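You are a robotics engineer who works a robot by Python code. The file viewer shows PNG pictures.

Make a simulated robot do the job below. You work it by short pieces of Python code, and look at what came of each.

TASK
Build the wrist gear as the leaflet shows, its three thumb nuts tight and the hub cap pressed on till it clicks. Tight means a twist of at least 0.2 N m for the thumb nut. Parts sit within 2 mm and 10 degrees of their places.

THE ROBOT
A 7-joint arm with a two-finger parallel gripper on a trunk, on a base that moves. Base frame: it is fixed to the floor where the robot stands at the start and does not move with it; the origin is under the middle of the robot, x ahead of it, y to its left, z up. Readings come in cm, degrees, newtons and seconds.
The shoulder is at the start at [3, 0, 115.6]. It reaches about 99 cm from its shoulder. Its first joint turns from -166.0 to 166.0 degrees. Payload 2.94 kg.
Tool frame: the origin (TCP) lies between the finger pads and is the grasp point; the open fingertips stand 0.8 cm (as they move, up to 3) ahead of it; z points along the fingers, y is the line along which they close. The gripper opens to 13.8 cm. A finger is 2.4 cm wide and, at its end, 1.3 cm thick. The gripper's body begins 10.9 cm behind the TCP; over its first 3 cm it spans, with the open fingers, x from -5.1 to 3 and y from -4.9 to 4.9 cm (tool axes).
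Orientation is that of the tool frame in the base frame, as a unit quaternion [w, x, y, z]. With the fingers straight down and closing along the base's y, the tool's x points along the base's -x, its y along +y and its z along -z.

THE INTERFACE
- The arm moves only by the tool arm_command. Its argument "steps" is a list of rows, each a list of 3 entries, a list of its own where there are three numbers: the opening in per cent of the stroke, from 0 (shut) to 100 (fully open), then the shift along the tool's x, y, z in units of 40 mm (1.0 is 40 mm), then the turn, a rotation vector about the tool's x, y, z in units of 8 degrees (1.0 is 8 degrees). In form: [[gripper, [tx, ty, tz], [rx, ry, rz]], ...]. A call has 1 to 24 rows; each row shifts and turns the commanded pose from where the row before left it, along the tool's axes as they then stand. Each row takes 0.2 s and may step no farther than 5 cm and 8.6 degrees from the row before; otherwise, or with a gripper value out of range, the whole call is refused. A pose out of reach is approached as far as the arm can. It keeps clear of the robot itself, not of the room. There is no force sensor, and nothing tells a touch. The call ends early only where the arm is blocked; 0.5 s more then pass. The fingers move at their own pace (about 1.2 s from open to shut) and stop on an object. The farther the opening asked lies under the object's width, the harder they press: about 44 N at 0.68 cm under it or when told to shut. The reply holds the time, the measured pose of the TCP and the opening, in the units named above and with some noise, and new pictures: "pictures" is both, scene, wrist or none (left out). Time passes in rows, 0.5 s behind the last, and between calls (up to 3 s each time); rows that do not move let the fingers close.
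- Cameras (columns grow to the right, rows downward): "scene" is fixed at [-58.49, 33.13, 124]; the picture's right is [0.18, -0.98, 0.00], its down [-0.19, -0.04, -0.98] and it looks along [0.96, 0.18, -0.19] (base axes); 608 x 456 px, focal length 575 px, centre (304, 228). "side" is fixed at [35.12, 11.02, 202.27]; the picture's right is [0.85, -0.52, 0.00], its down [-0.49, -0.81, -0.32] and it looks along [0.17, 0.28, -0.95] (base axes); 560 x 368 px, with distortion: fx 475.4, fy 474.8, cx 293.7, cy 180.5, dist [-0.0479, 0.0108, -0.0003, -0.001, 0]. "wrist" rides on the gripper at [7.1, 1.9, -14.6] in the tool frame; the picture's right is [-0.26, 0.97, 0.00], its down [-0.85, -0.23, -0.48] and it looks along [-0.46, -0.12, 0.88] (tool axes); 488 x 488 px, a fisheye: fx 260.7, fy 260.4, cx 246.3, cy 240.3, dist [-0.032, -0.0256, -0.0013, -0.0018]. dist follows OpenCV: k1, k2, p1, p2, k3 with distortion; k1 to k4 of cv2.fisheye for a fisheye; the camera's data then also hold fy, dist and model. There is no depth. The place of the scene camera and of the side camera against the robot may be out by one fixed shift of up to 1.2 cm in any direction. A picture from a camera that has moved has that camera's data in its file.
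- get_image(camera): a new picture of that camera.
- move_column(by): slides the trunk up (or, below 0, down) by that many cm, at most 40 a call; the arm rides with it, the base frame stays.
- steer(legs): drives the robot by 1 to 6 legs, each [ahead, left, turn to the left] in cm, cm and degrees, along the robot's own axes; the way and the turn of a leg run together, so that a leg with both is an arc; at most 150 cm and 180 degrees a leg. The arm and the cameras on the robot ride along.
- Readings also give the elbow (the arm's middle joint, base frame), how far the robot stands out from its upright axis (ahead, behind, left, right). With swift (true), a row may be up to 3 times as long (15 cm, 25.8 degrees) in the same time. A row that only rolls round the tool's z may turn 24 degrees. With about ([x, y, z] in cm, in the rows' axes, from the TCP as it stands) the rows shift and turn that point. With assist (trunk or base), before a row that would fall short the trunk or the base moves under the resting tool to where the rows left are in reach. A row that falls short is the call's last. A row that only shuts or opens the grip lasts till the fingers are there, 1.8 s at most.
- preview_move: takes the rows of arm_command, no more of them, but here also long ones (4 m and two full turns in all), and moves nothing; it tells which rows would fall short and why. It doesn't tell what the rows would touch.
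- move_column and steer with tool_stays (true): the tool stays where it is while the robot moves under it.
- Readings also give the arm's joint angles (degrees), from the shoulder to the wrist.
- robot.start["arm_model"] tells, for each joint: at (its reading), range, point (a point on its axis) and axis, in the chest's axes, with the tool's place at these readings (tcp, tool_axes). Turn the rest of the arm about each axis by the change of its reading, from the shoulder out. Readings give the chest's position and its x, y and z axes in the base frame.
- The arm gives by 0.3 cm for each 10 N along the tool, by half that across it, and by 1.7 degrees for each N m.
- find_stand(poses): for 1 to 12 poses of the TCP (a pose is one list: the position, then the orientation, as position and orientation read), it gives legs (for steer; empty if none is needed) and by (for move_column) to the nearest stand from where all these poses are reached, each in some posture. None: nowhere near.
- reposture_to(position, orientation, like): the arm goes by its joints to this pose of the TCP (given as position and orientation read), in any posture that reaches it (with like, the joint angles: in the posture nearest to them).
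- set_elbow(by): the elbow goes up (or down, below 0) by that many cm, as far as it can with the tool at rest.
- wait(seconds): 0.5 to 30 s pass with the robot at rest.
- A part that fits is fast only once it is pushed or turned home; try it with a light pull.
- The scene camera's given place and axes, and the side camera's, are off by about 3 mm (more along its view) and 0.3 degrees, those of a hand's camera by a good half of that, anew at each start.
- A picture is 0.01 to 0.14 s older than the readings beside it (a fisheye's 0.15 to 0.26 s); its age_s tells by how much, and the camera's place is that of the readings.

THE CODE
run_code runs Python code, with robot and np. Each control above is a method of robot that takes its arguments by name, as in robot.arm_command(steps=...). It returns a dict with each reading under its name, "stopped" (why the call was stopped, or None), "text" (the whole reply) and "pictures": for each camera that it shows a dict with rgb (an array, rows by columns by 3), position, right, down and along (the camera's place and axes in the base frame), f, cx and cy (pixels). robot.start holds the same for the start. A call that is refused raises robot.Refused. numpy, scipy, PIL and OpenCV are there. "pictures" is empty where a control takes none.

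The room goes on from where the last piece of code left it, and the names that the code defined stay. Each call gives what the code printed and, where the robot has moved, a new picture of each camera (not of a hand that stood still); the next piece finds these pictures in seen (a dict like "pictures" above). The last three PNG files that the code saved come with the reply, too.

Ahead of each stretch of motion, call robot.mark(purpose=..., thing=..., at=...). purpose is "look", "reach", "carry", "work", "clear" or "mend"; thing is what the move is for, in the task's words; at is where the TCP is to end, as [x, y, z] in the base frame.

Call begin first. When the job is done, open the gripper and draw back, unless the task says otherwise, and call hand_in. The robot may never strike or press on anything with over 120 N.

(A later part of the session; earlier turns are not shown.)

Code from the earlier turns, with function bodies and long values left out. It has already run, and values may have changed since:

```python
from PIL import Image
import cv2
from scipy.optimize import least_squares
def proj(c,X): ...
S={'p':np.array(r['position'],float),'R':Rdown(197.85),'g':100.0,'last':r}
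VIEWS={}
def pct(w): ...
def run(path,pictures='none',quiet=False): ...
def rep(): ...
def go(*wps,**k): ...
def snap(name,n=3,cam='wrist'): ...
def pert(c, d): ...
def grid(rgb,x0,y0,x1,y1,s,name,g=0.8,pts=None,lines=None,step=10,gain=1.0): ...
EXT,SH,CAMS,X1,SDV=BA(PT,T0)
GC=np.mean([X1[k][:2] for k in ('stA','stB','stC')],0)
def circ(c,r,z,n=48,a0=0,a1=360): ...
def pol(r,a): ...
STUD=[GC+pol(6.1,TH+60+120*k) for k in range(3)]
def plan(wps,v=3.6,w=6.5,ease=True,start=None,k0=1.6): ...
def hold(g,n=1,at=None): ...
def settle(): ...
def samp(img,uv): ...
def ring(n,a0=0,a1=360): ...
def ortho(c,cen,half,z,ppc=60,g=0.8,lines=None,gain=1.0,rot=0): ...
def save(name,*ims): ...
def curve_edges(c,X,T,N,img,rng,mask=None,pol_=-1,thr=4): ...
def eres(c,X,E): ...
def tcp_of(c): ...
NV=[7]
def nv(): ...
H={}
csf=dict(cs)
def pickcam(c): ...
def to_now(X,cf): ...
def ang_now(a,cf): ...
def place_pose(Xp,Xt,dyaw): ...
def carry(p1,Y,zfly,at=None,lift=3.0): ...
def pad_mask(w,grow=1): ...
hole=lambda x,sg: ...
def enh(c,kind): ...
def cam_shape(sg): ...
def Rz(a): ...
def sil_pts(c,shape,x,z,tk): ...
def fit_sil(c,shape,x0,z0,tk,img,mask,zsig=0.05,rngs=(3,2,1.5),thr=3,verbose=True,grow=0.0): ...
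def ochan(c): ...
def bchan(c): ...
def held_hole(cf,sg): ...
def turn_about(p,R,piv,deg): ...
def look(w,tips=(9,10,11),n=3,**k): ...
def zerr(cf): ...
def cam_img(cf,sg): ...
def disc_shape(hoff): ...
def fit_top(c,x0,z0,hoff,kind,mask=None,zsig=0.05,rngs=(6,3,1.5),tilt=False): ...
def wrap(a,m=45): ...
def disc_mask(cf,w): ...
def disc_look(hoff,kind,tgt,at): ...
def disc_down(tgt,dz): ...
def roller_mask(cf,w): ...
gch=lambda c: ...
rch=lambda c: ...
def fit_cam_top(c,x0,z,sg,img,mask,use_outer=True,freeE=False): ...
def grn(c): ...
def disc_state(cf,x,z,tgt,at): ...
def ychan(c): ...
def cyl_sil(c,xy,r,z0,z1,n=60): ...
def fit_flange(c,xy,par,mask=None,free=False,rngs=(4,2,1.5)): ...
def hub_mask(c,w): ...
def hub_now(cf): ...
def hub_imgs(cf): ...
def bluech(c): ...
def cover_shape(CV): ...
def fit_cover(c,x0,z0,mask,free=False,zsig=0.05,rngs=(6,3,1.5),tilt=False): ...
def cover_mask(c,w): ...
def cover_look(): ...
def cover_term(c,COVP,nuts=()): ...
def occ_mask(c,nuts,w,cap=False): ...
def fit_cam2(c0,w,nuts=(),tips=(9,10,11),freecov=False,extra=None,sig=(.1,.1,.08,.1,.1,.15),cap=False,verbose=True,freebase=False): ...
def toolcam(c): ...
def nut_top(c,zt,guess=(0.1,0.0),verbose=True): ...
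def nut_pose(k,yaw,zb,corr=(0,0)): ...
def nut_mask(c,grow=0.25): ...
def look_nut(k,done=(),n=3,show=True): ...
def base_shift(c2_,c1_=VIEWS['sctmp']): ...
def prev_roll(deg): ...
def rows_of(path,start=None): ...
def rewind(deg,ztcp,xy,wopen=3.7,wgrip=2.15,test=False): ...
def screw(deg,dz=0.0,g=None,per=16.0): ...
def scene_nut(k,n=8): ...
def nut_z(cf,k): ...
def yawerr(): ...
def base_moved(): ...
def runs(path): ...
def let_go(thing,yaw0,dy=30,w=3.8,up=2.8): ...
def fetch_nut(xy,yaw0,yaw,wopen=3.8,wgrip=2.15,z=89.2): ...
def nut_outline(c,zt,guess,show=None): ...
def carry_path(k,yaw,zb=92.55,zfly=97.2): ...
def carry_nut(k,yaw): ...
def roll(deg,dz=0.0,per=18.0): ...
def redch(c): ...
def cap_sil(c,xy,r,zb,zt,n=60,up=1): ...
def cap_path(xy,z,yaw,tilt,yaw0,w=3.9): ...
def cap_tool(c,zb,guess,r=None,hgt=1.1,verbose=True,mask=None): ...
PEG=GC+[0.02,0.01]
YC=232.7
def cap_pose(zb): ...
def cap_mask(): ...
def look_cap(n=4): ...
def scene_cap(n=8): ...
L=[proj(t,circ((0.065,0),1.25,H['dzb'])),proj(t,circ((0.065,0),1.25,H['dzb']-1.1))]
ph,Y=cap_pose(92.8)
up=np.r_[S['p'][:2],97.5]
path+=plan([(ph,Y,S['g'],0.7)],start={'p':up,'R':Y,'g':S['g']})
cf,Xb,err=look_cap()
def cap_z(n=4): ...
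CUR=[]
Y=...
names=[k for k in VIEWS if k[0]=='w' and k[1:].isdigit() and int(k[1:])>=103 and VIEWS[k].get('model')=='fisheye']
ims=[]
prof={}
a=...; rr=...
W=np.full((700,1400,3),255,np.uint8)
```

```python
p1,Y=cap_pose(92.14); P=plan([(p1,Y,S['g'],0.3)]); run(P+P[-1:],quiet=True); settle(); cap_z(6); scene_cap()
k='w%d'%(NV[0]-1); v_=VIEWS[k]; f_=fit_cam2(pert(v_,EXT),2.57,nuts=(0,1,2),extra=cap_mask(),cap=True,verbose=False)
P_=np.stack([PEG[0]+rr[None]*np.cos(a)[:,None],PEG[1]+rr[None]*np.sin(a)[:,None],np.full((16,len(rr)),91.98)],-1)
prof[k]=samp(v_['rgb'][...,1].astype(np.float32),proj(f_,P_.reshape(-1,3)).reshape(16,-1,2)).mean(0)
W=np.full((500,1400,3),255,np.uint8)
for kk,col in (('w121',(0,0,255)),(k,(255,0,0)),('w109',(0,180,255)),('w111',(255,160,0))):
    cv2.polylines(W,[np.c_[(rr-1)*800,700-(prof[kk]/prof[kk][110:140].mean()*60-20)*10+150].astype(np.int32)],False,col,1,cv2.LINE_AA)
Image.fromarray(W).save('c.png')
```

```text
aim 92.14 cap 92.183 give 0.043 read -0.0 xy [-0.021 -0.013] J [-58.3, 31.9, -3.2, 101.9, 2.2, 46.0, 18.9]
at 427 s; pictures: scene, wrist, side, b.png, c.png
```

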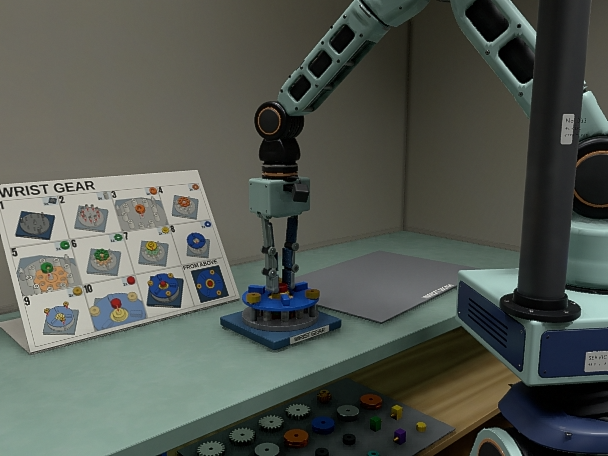

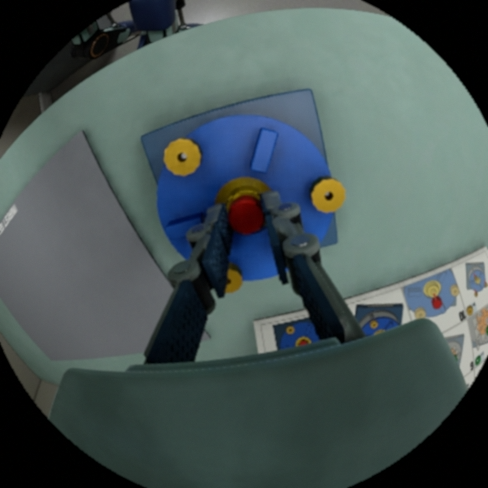

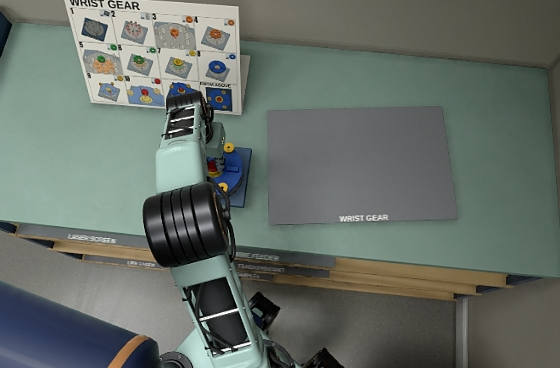

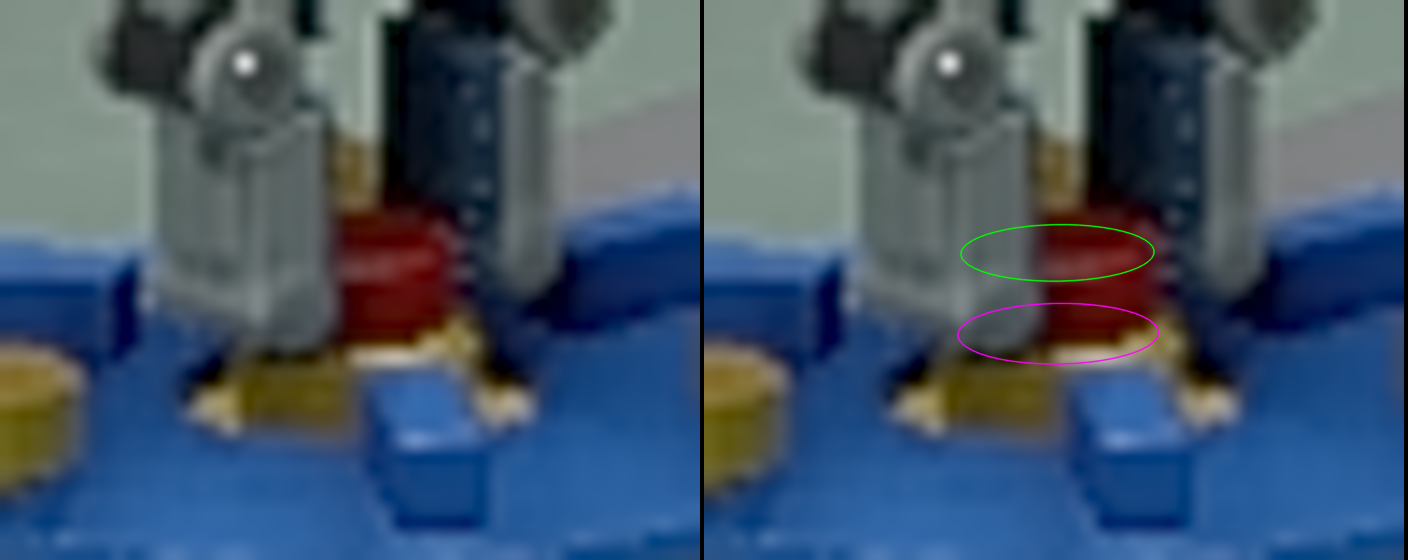

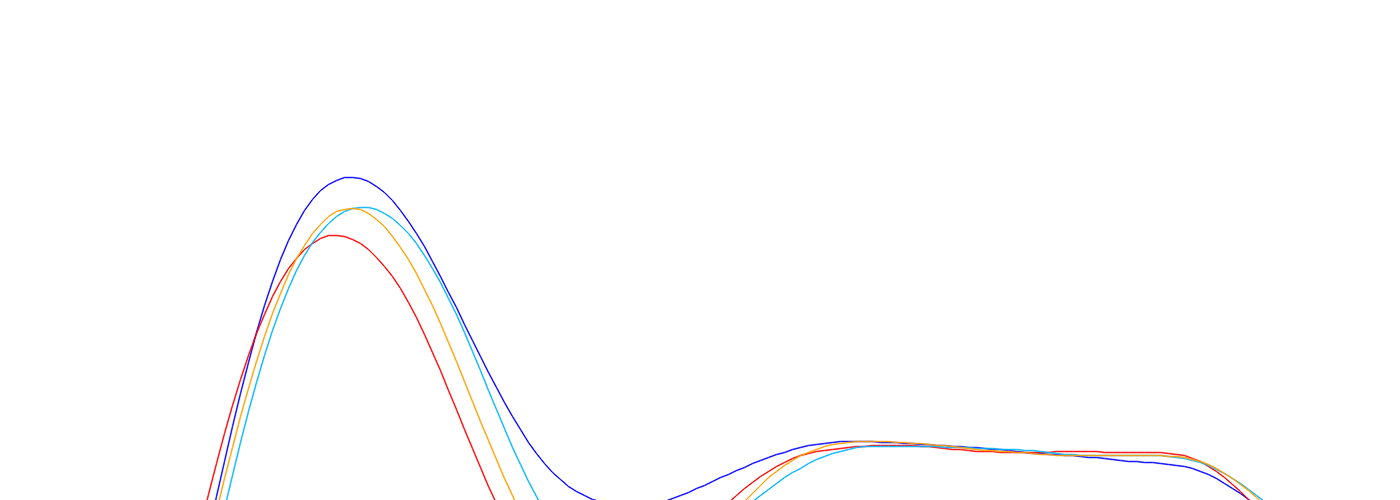

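```python
cpull=VIEWS[k]; spull=VIEWS['w%d'%NV[0]]
robot.mark(purpose='clear',thing='hub cap',at=[float(v) for v in S['p']+[0,0,10]])
run(hold(pct(3.15),2),quiet=True); rep(); cap_z(8); crel=VIEWS['w%d'%NV[0]]; scene_cap(); srel=VIEWS['w%d'%NV[0]]
def cap_height(v_):
    """height of the cap from its far rim against the blue cover, its axis taken on the peg"""
    f_=fit_cam2(pert(v_,EXT),2.8,nuts=(0,1,2),extra=cap_mask(),cap=True,verbose=False)
    out=[]
    for (a0,a1,img) in ((YC+195-25,YC+195+25,redch(v_)),(YC+15-25,YC+15+25,(v_['rgb'][...,0]/(v_['rgb'][...,1]+8.0)*30).astype(np.float32))):
        o,tg=ring(20,a0,a1); z=92.06 if a0<YC+100 else 93.1
        for rng in (4,2):
            X=lambda z:np.c_[PEG+1.27*o[:,:2],np.full(20,z)]
            E_=curve_edges(f_,X(z),tg,o,img,rng,None,thr=2); z=least_squares(lambda q:eres(f_,X(q[0]),E_),[z]).x[0]
        out.append(z)
    return np.round(out,3),round(tcp_of(f_)[0][2]-H['dzb'],3)
for kk in ('w105','w107','w109','w111','w117','w118','w119','w120','w121'): print(kk,cap_height(VIEWS[kk]))
print('pull',cap_height(cpull)); print('released',cap_height(crel))
uv=proj(csf,np.r_[PEG,92.6])[0]
save('c.png',*[grid(v_['rgb'],uv[0]-15,uv[1]-14,uv[0]+15,uv[1]+18,14,None,g=0.7) for v_ in (VIEWS['w122'],spull,srel)])
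```

```text
t 427.6 cmd [39.02 55.64 95.31] err [0.07 0.1  0.17] rot [0.05 0.41 0.28] w 3.19 J [-57.9, 32.0, -2.9, 101.7, 2.7, 46.4, 18.5] chest [22.3, 7.28, 115.47]
 aim 92.14 cap 92.272 give 0.131 read 0.17 xy [-0.183 -0.052] J [-57.9, 32.0, -2.9, 101.7, 2.7, 46.4, 18.5]
w105 (array([93.228, 92.36 ]), np.float64(92.194))
w107 (array([93.172, 92.343]), np.float64(92.079))
w109 (array([93.166, 92.428]), np.float64(92.056))
w111 (array([93.227, 92.511]), np.float64(92.162))
w117 (array([93.267, 92.468]), np.float64(92.249))
w118 (array([93.191, 92.407]), np.float64(92.189))
w119 (array([93.19 , 92.343]), np.float64(92.163))
w120 (array([93.206, 92.363]), np.float64(92.143))
w121 (array([93.213, 92.461]), np.float64(92.062))
pull (array([93.267, 92.56 ]), np.float64(92.182))
released (array([93.233, 92.485]), np.float64(92.27))
at 428 s; pictures: scene, wrist, side, b.png, c.png
```

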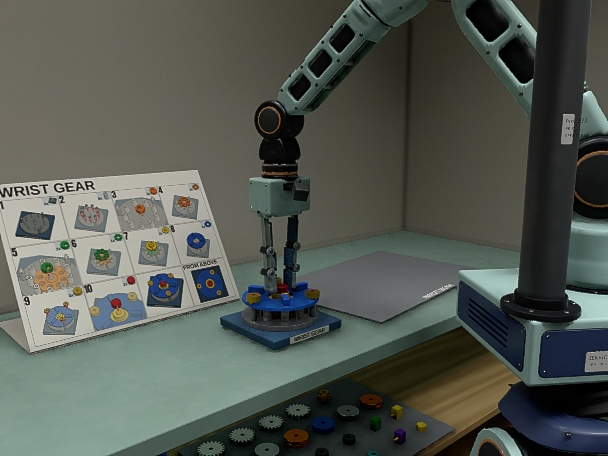

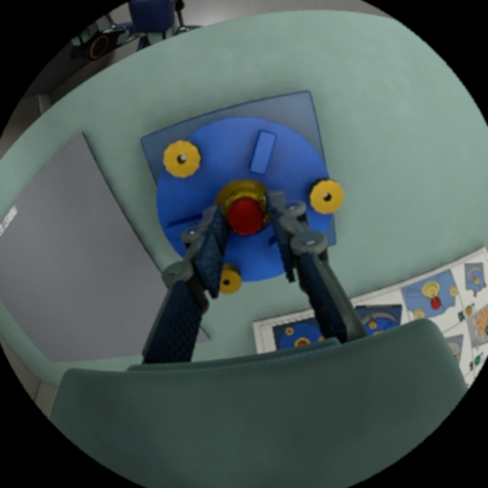

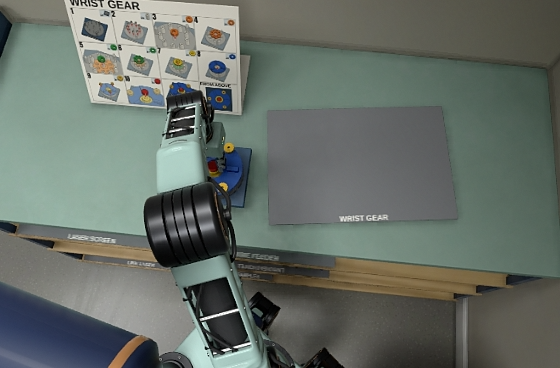

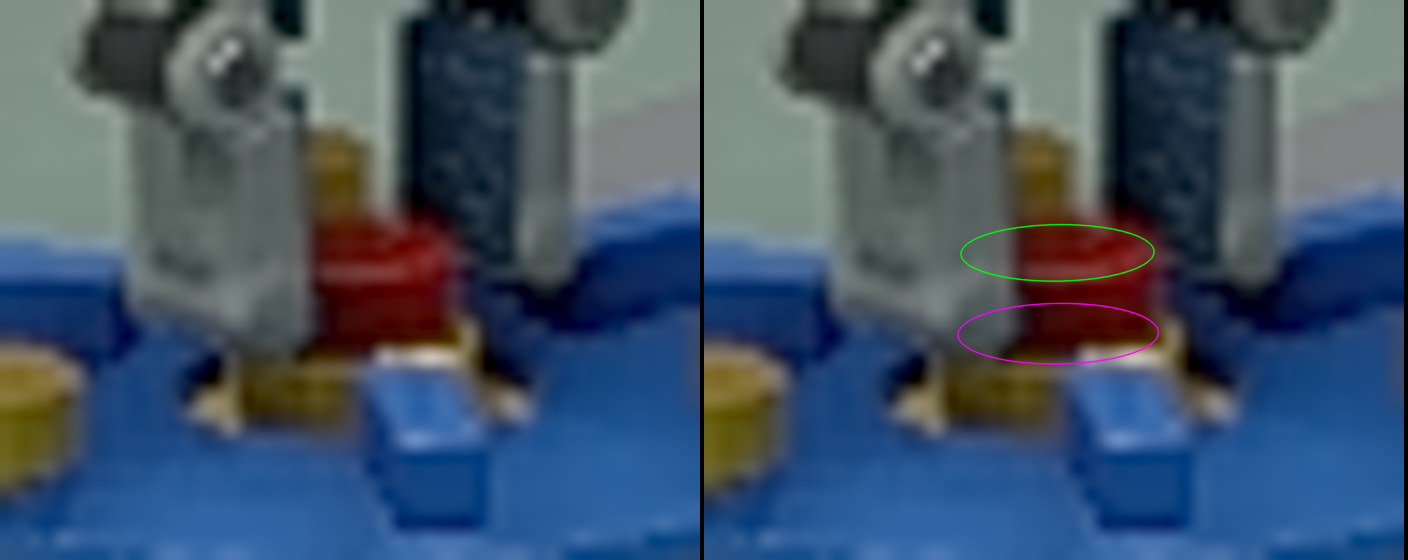

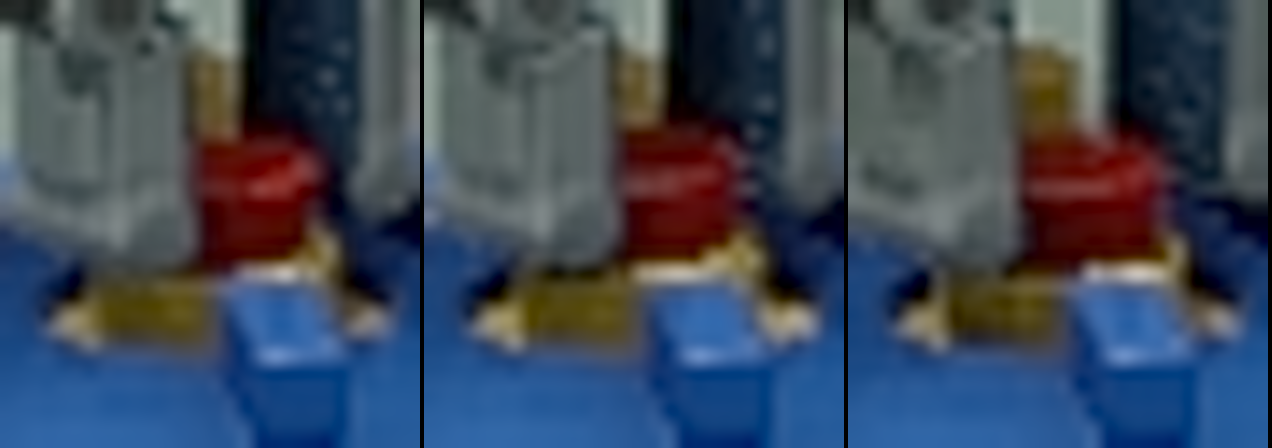

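```python
pe=np.array([37.5,50.5,109.0])
robot.mark(purpose='clear',thing='hub cap',at=[float(v) for v in pe])
go((S['p']+[0,0,2.5],S['R'],S['g'],1.3),(S['p']+[0,0,5.5],S['R'],pct(7),2.6),(pe,S['R'],pct(7),3.0),quiet=True); settle(); rep()
cw=snap(nv(),8); c2_=snap('sctmp2',12,'scene'); sd_=snap('sdtmp',6,'side'); base_shift(c2_)
uv=proj(pert(cw,EXT),np.r_[GC,91.5])[0]; print(uv)
save('a.png',grid(cw['rgb'],max(0,uv[0]-90),max(0,uv[1]-90),uv[0]+90,uv[1]+90,5,None,g=0.7))
cs=dict(csf); cs['rgb']=c2_['rgb']
L=[proj(cs,circ(STUD[j],1.3,91.35+1.38)) for j in range(3)]+[proj(cs,circ(PEG,1.27,93.07))]
A=grid(c2_['rgb'],215,262,347,355,6,None); B=grid(c2_['rgb'],215,262,347,355,6,None,lines=L)
save('b.png',A,B)
save('c.png',grid(c2_['rgb'],130,258,240,325,8,None))
```

```text
t 430.2 cmd [ 37.5  50.5 109. ] err [0.19 0.28 0.18] rot [0.   0.26 0.38] w 6.96 J [-57.9, 13.9, -2.6, 103.7, 1.0, 62.6, 19.7] chest [22.3, 7.29, 115.47]
 base corners moved px [[-0.03999999910593033, 0.019999999552965164], [-0.05000000074505806, -0.009999999776482582], [0.009999999776482582, -0.029999999329447746]]
[269.01177176 200.86852785]
at 430 s; pictures: scene, wrist, side, a.png, b.png, c.png
```

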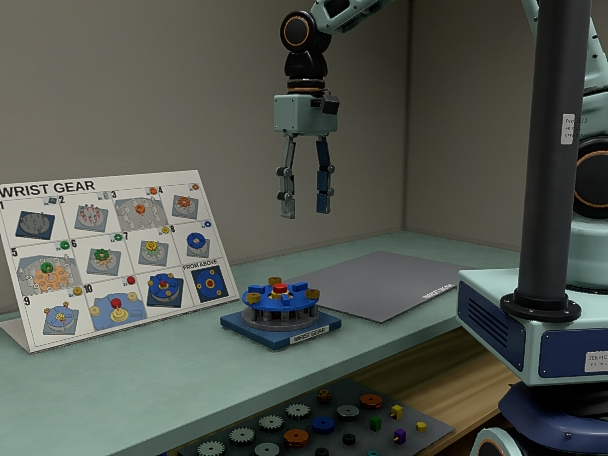

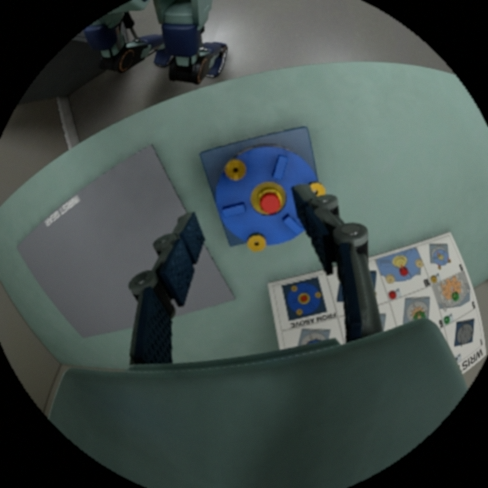

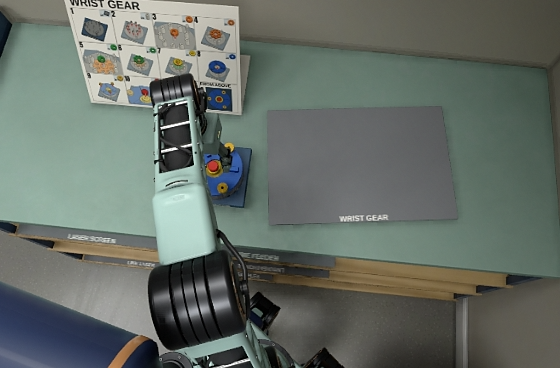

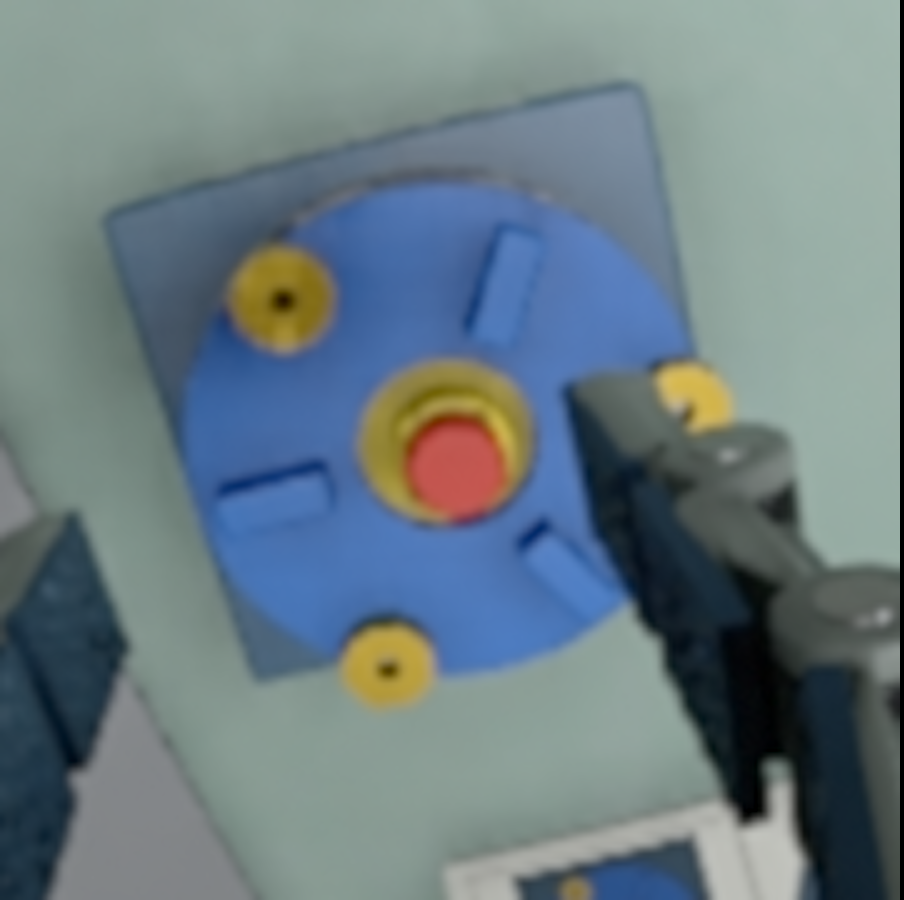

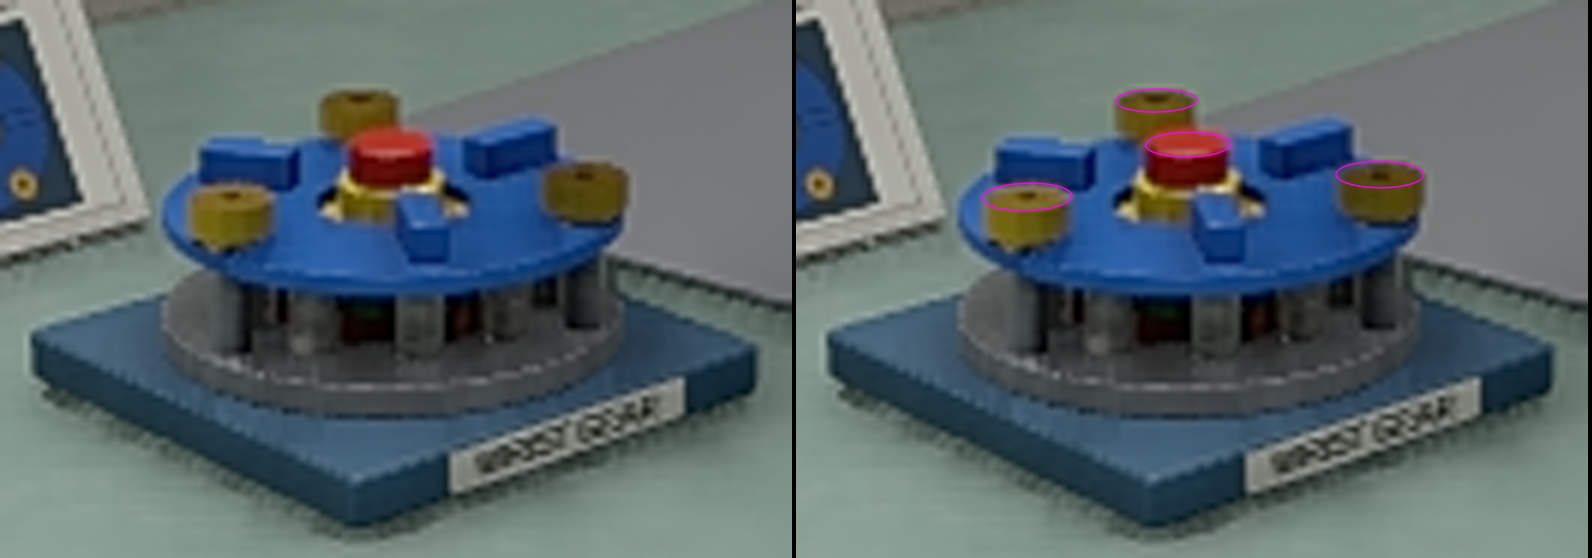

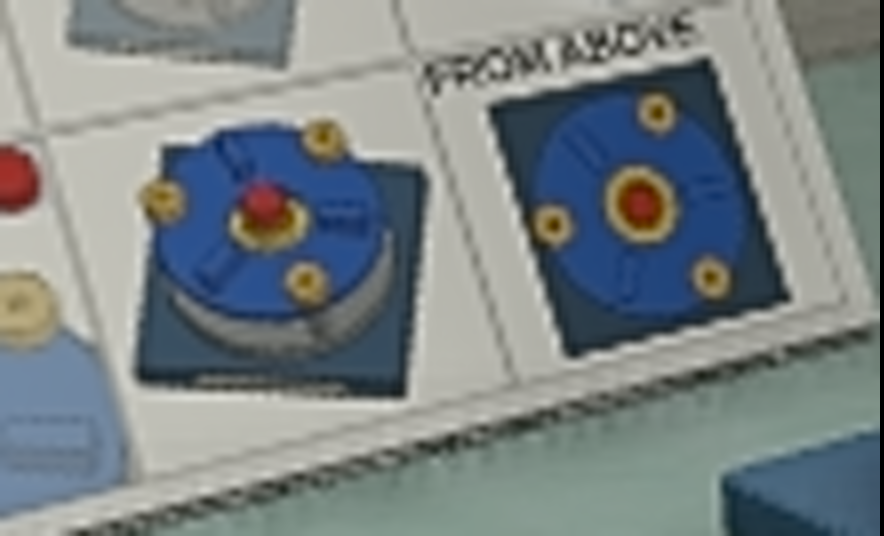

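```python
def knurl(v_,k,w=2.6,z=92.75):
    f_=fit_cam2(pert(v_,EXT),w,nuts=(0,1,2),extra=cap_mask(),cap=True,verbose=False)
    a=np.radians(np.arange(0,360,2.0)); rr=np.arange(0.9,1.7,0.01)
    P=np.stack([STUD[k][0]+rr[None]*np.cos(a)[:,None],STUD[k][1]+rr[None]*np.sin(a)[:,None],np.full((len(a),len(rr)),z)],-1)
    V=samp(v_['rgb'][...,0].astype(np.float32),proj(f_,P.reshape(-1,3)).reshape(len(a),-1,2))
    m=V[:,25:55].mean(1)/V[:,:10].mean(1); F=(m*np.exp(12j*a)).mean()
    return (np.degrees(np.angle(F))/12)%30,abs(F),ortho(f_,STUD[k],1.8,z,ppc=70)
ims=[]
for kk in [k for k in VIEWS if k[0]=='w' and k[1:].isdigit() and 89<=int(k[1:])<=121 and VIEWS[k].get('model')=='fisheye']:
    v_=VIEWS[kk]
    if np.linalg.norm(v_['cmd'][0][:2]-GC)<8 and int(kk[1:]) not in range(106,121):
        ph,am,im=knurl(v_,1); print(kk,v_['read']['time_s'],v_['read']['gripper_width'],'corner at',round(ph,1),'amp',round(am,4)); cv2.putText(im,kk,(4,20),0,0.6,(255,255,255),1); ims.append(im)
while len(ims)%6: ims.append(ims[0]*0)
Image.fromarray(np.concatenate([np.concatenate(ims[i:i+6],1) for i in range(0,len(ims),6)],0)).save('a.png')
```

```text
w90 307.1 2.52 corner at 29.3 amp 0.0036
w91 308.9 2.52 corner at 3.7 amp 0.01
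w92 314.5 2.52 corner at 12.7 amp 0.0213
w93 336.4 2.54 corner at 3.9 amp 0.015
w94 347.1 2.61 corner at 2.9 amp 0.02
w96 358.0 2.6 corner at 3.9 amp 0.0254
w97 359.8 2.6 corner at 3.8 amp 0.0262
w98 365.4 2.6 corner at 3.3 amp 0.0209
w99 386.5 2.55 corner at 3.4 amp 0.0204
w100 396.7 2.56 corner at 4.0 amp 0.0274
w103 411.3 2.57 corner at 4.1 amp 0.0169
w105 413.0 2.57 corner at 3.5 amp 0.0184
w121 425.0 2.57 corner at 4.3 amp 0.0201
at 430 s; pictures: a.png
```

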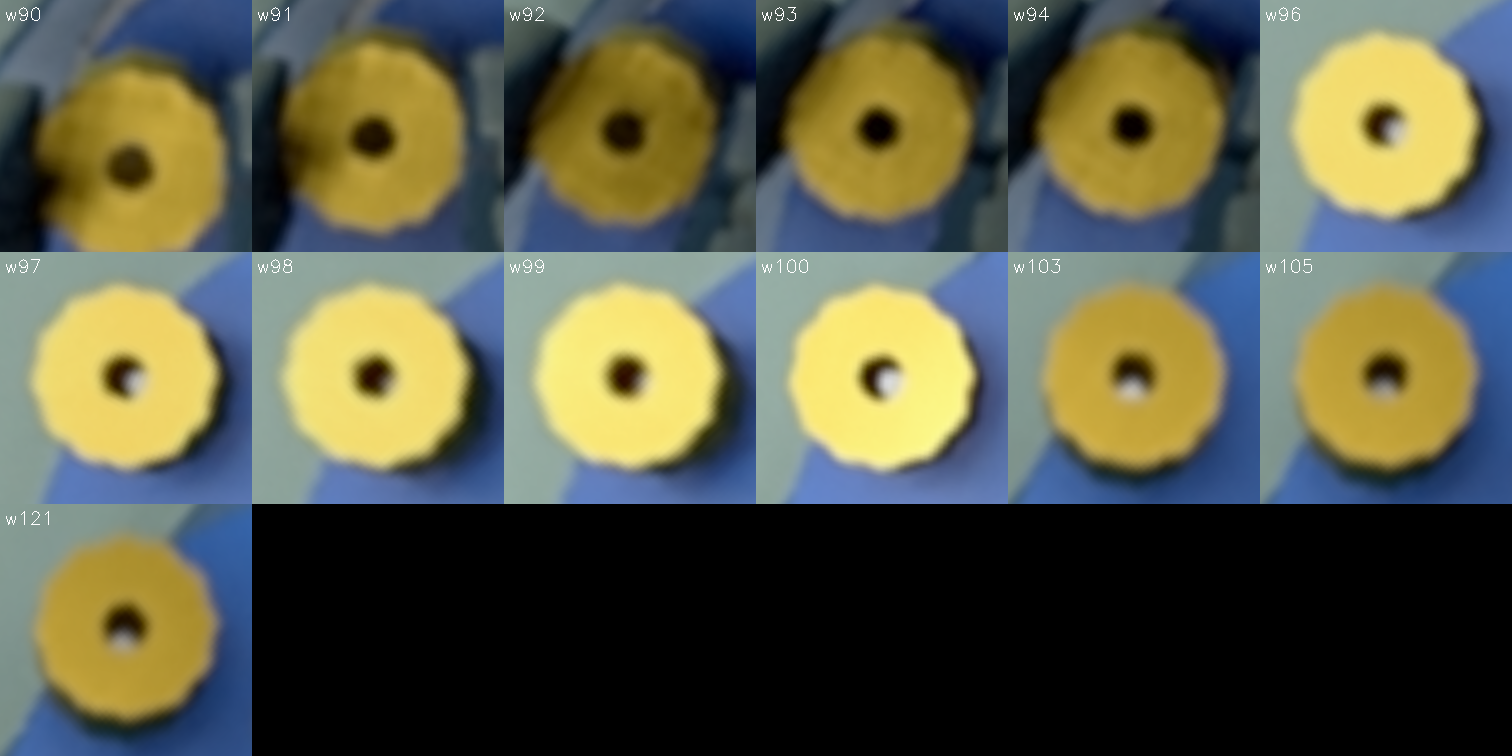

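```python
for k,lst in ((0,[('w74',93.2),('w75',93.2),('w77',93.1),('w80',93.0),('w81',92.85),('w82',92.78),('w88',92.75),('w90',92.75),('w92',92.75),('w96',92.75),('w97',92.75),('w100',92.75)]),
              (2,[('w97',93.2),('w98',93.1),('w99',92.9),('w100',92.78),('w103',92.75),('w105',92.75),('w121',92.75)])):
    for kk,z in lst:
        v_=VIEWS[kk]; ph,am,im=knurl(v_,k,z=z); x=v_['cmd'][1][:,0]; yw=np.degrees(np.arctan2(x[1],x[0]))
        print('stud',k,kk,v_['read']['time_s'],'w',v_['read']['gripper_width'],'pad normal',round((yw+90)%30,1),'knurl',round(ph,1),'amp',round(am,4))
```

```text
stud 0 w74 237.0 w 2.49 pad normal 25.0 knurl 25.0 amp 0.0219
stud 0 w75 238.5 w 2.49 pad normal 25.0 knurl 24.9 amp 0.0231
stud 0 w77 244.4 w 2.49 pad normal 30.0 knurl 0.9 amp 0.0212
stud 0 w80 255.9 w 2.49 pad normal 0.0 knurl 0.5 amp 0.0204
stud 0 w81 266.4 w 2.49 pad normal 0.0 knurl 0.6 amp 0.0237
stud 0 w82 279.3 w 2.49 pad normal 0.0 knurl 30.0 amp 0.0224
stud 0 w88 292.7 w 2.54 pad normal 0.0 knurl 4.2 amp 0.0289
stud 0 w90 307.1 w 2.52 pad normal 2.0 knurl 26.8 amp 0.0159
stud 0 w92 314.5 w 2.52 pad normal 12.0 knurl 26.4 amp 0.0207
stud 0 w96 358.0 w 2.6 pad normal 24.0 knurl 26.7 amp 0.0274
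stud 0 w97 359.8 w 2.6 pad normal 24.0 knurl 26.6 amp 0.0271
stud 0 w100 396.7 w 2.56 pad normal 10.0 knurl 27.2 amp 0.0234
stud 2 w97 359.8 w 2.6 pad normal 24.0 knurl 9.6 amp 0.0263
stud 2 w98 365.4 w 2.6 pad normal 4.0 knurl 20.6 amp 0.0169
stud 2 w99 386.5 w 2.55 pad normal 4.0 knurl 11.3 amp 0.0223
stud 2 w100 396.7 w 2.56 pad normal 10.0 knurl 17.5 amp 0.0169
stud 2 w103 411.3 w 2.57 pad normal 22.7 knurl 11.4 amp 0.0283
stud 2 w105 413.0 w 2.57 pad normal 22.7 knurl 11.5 amp 0.0277
stud 2 w121 425.0 w 2.57 pad normal 22.7 knurl 11.0 amp 0.0268
at 430 s; pictures: none, as the robot has not moved
```

Request:
hand_in()

```text
Handed in.
```

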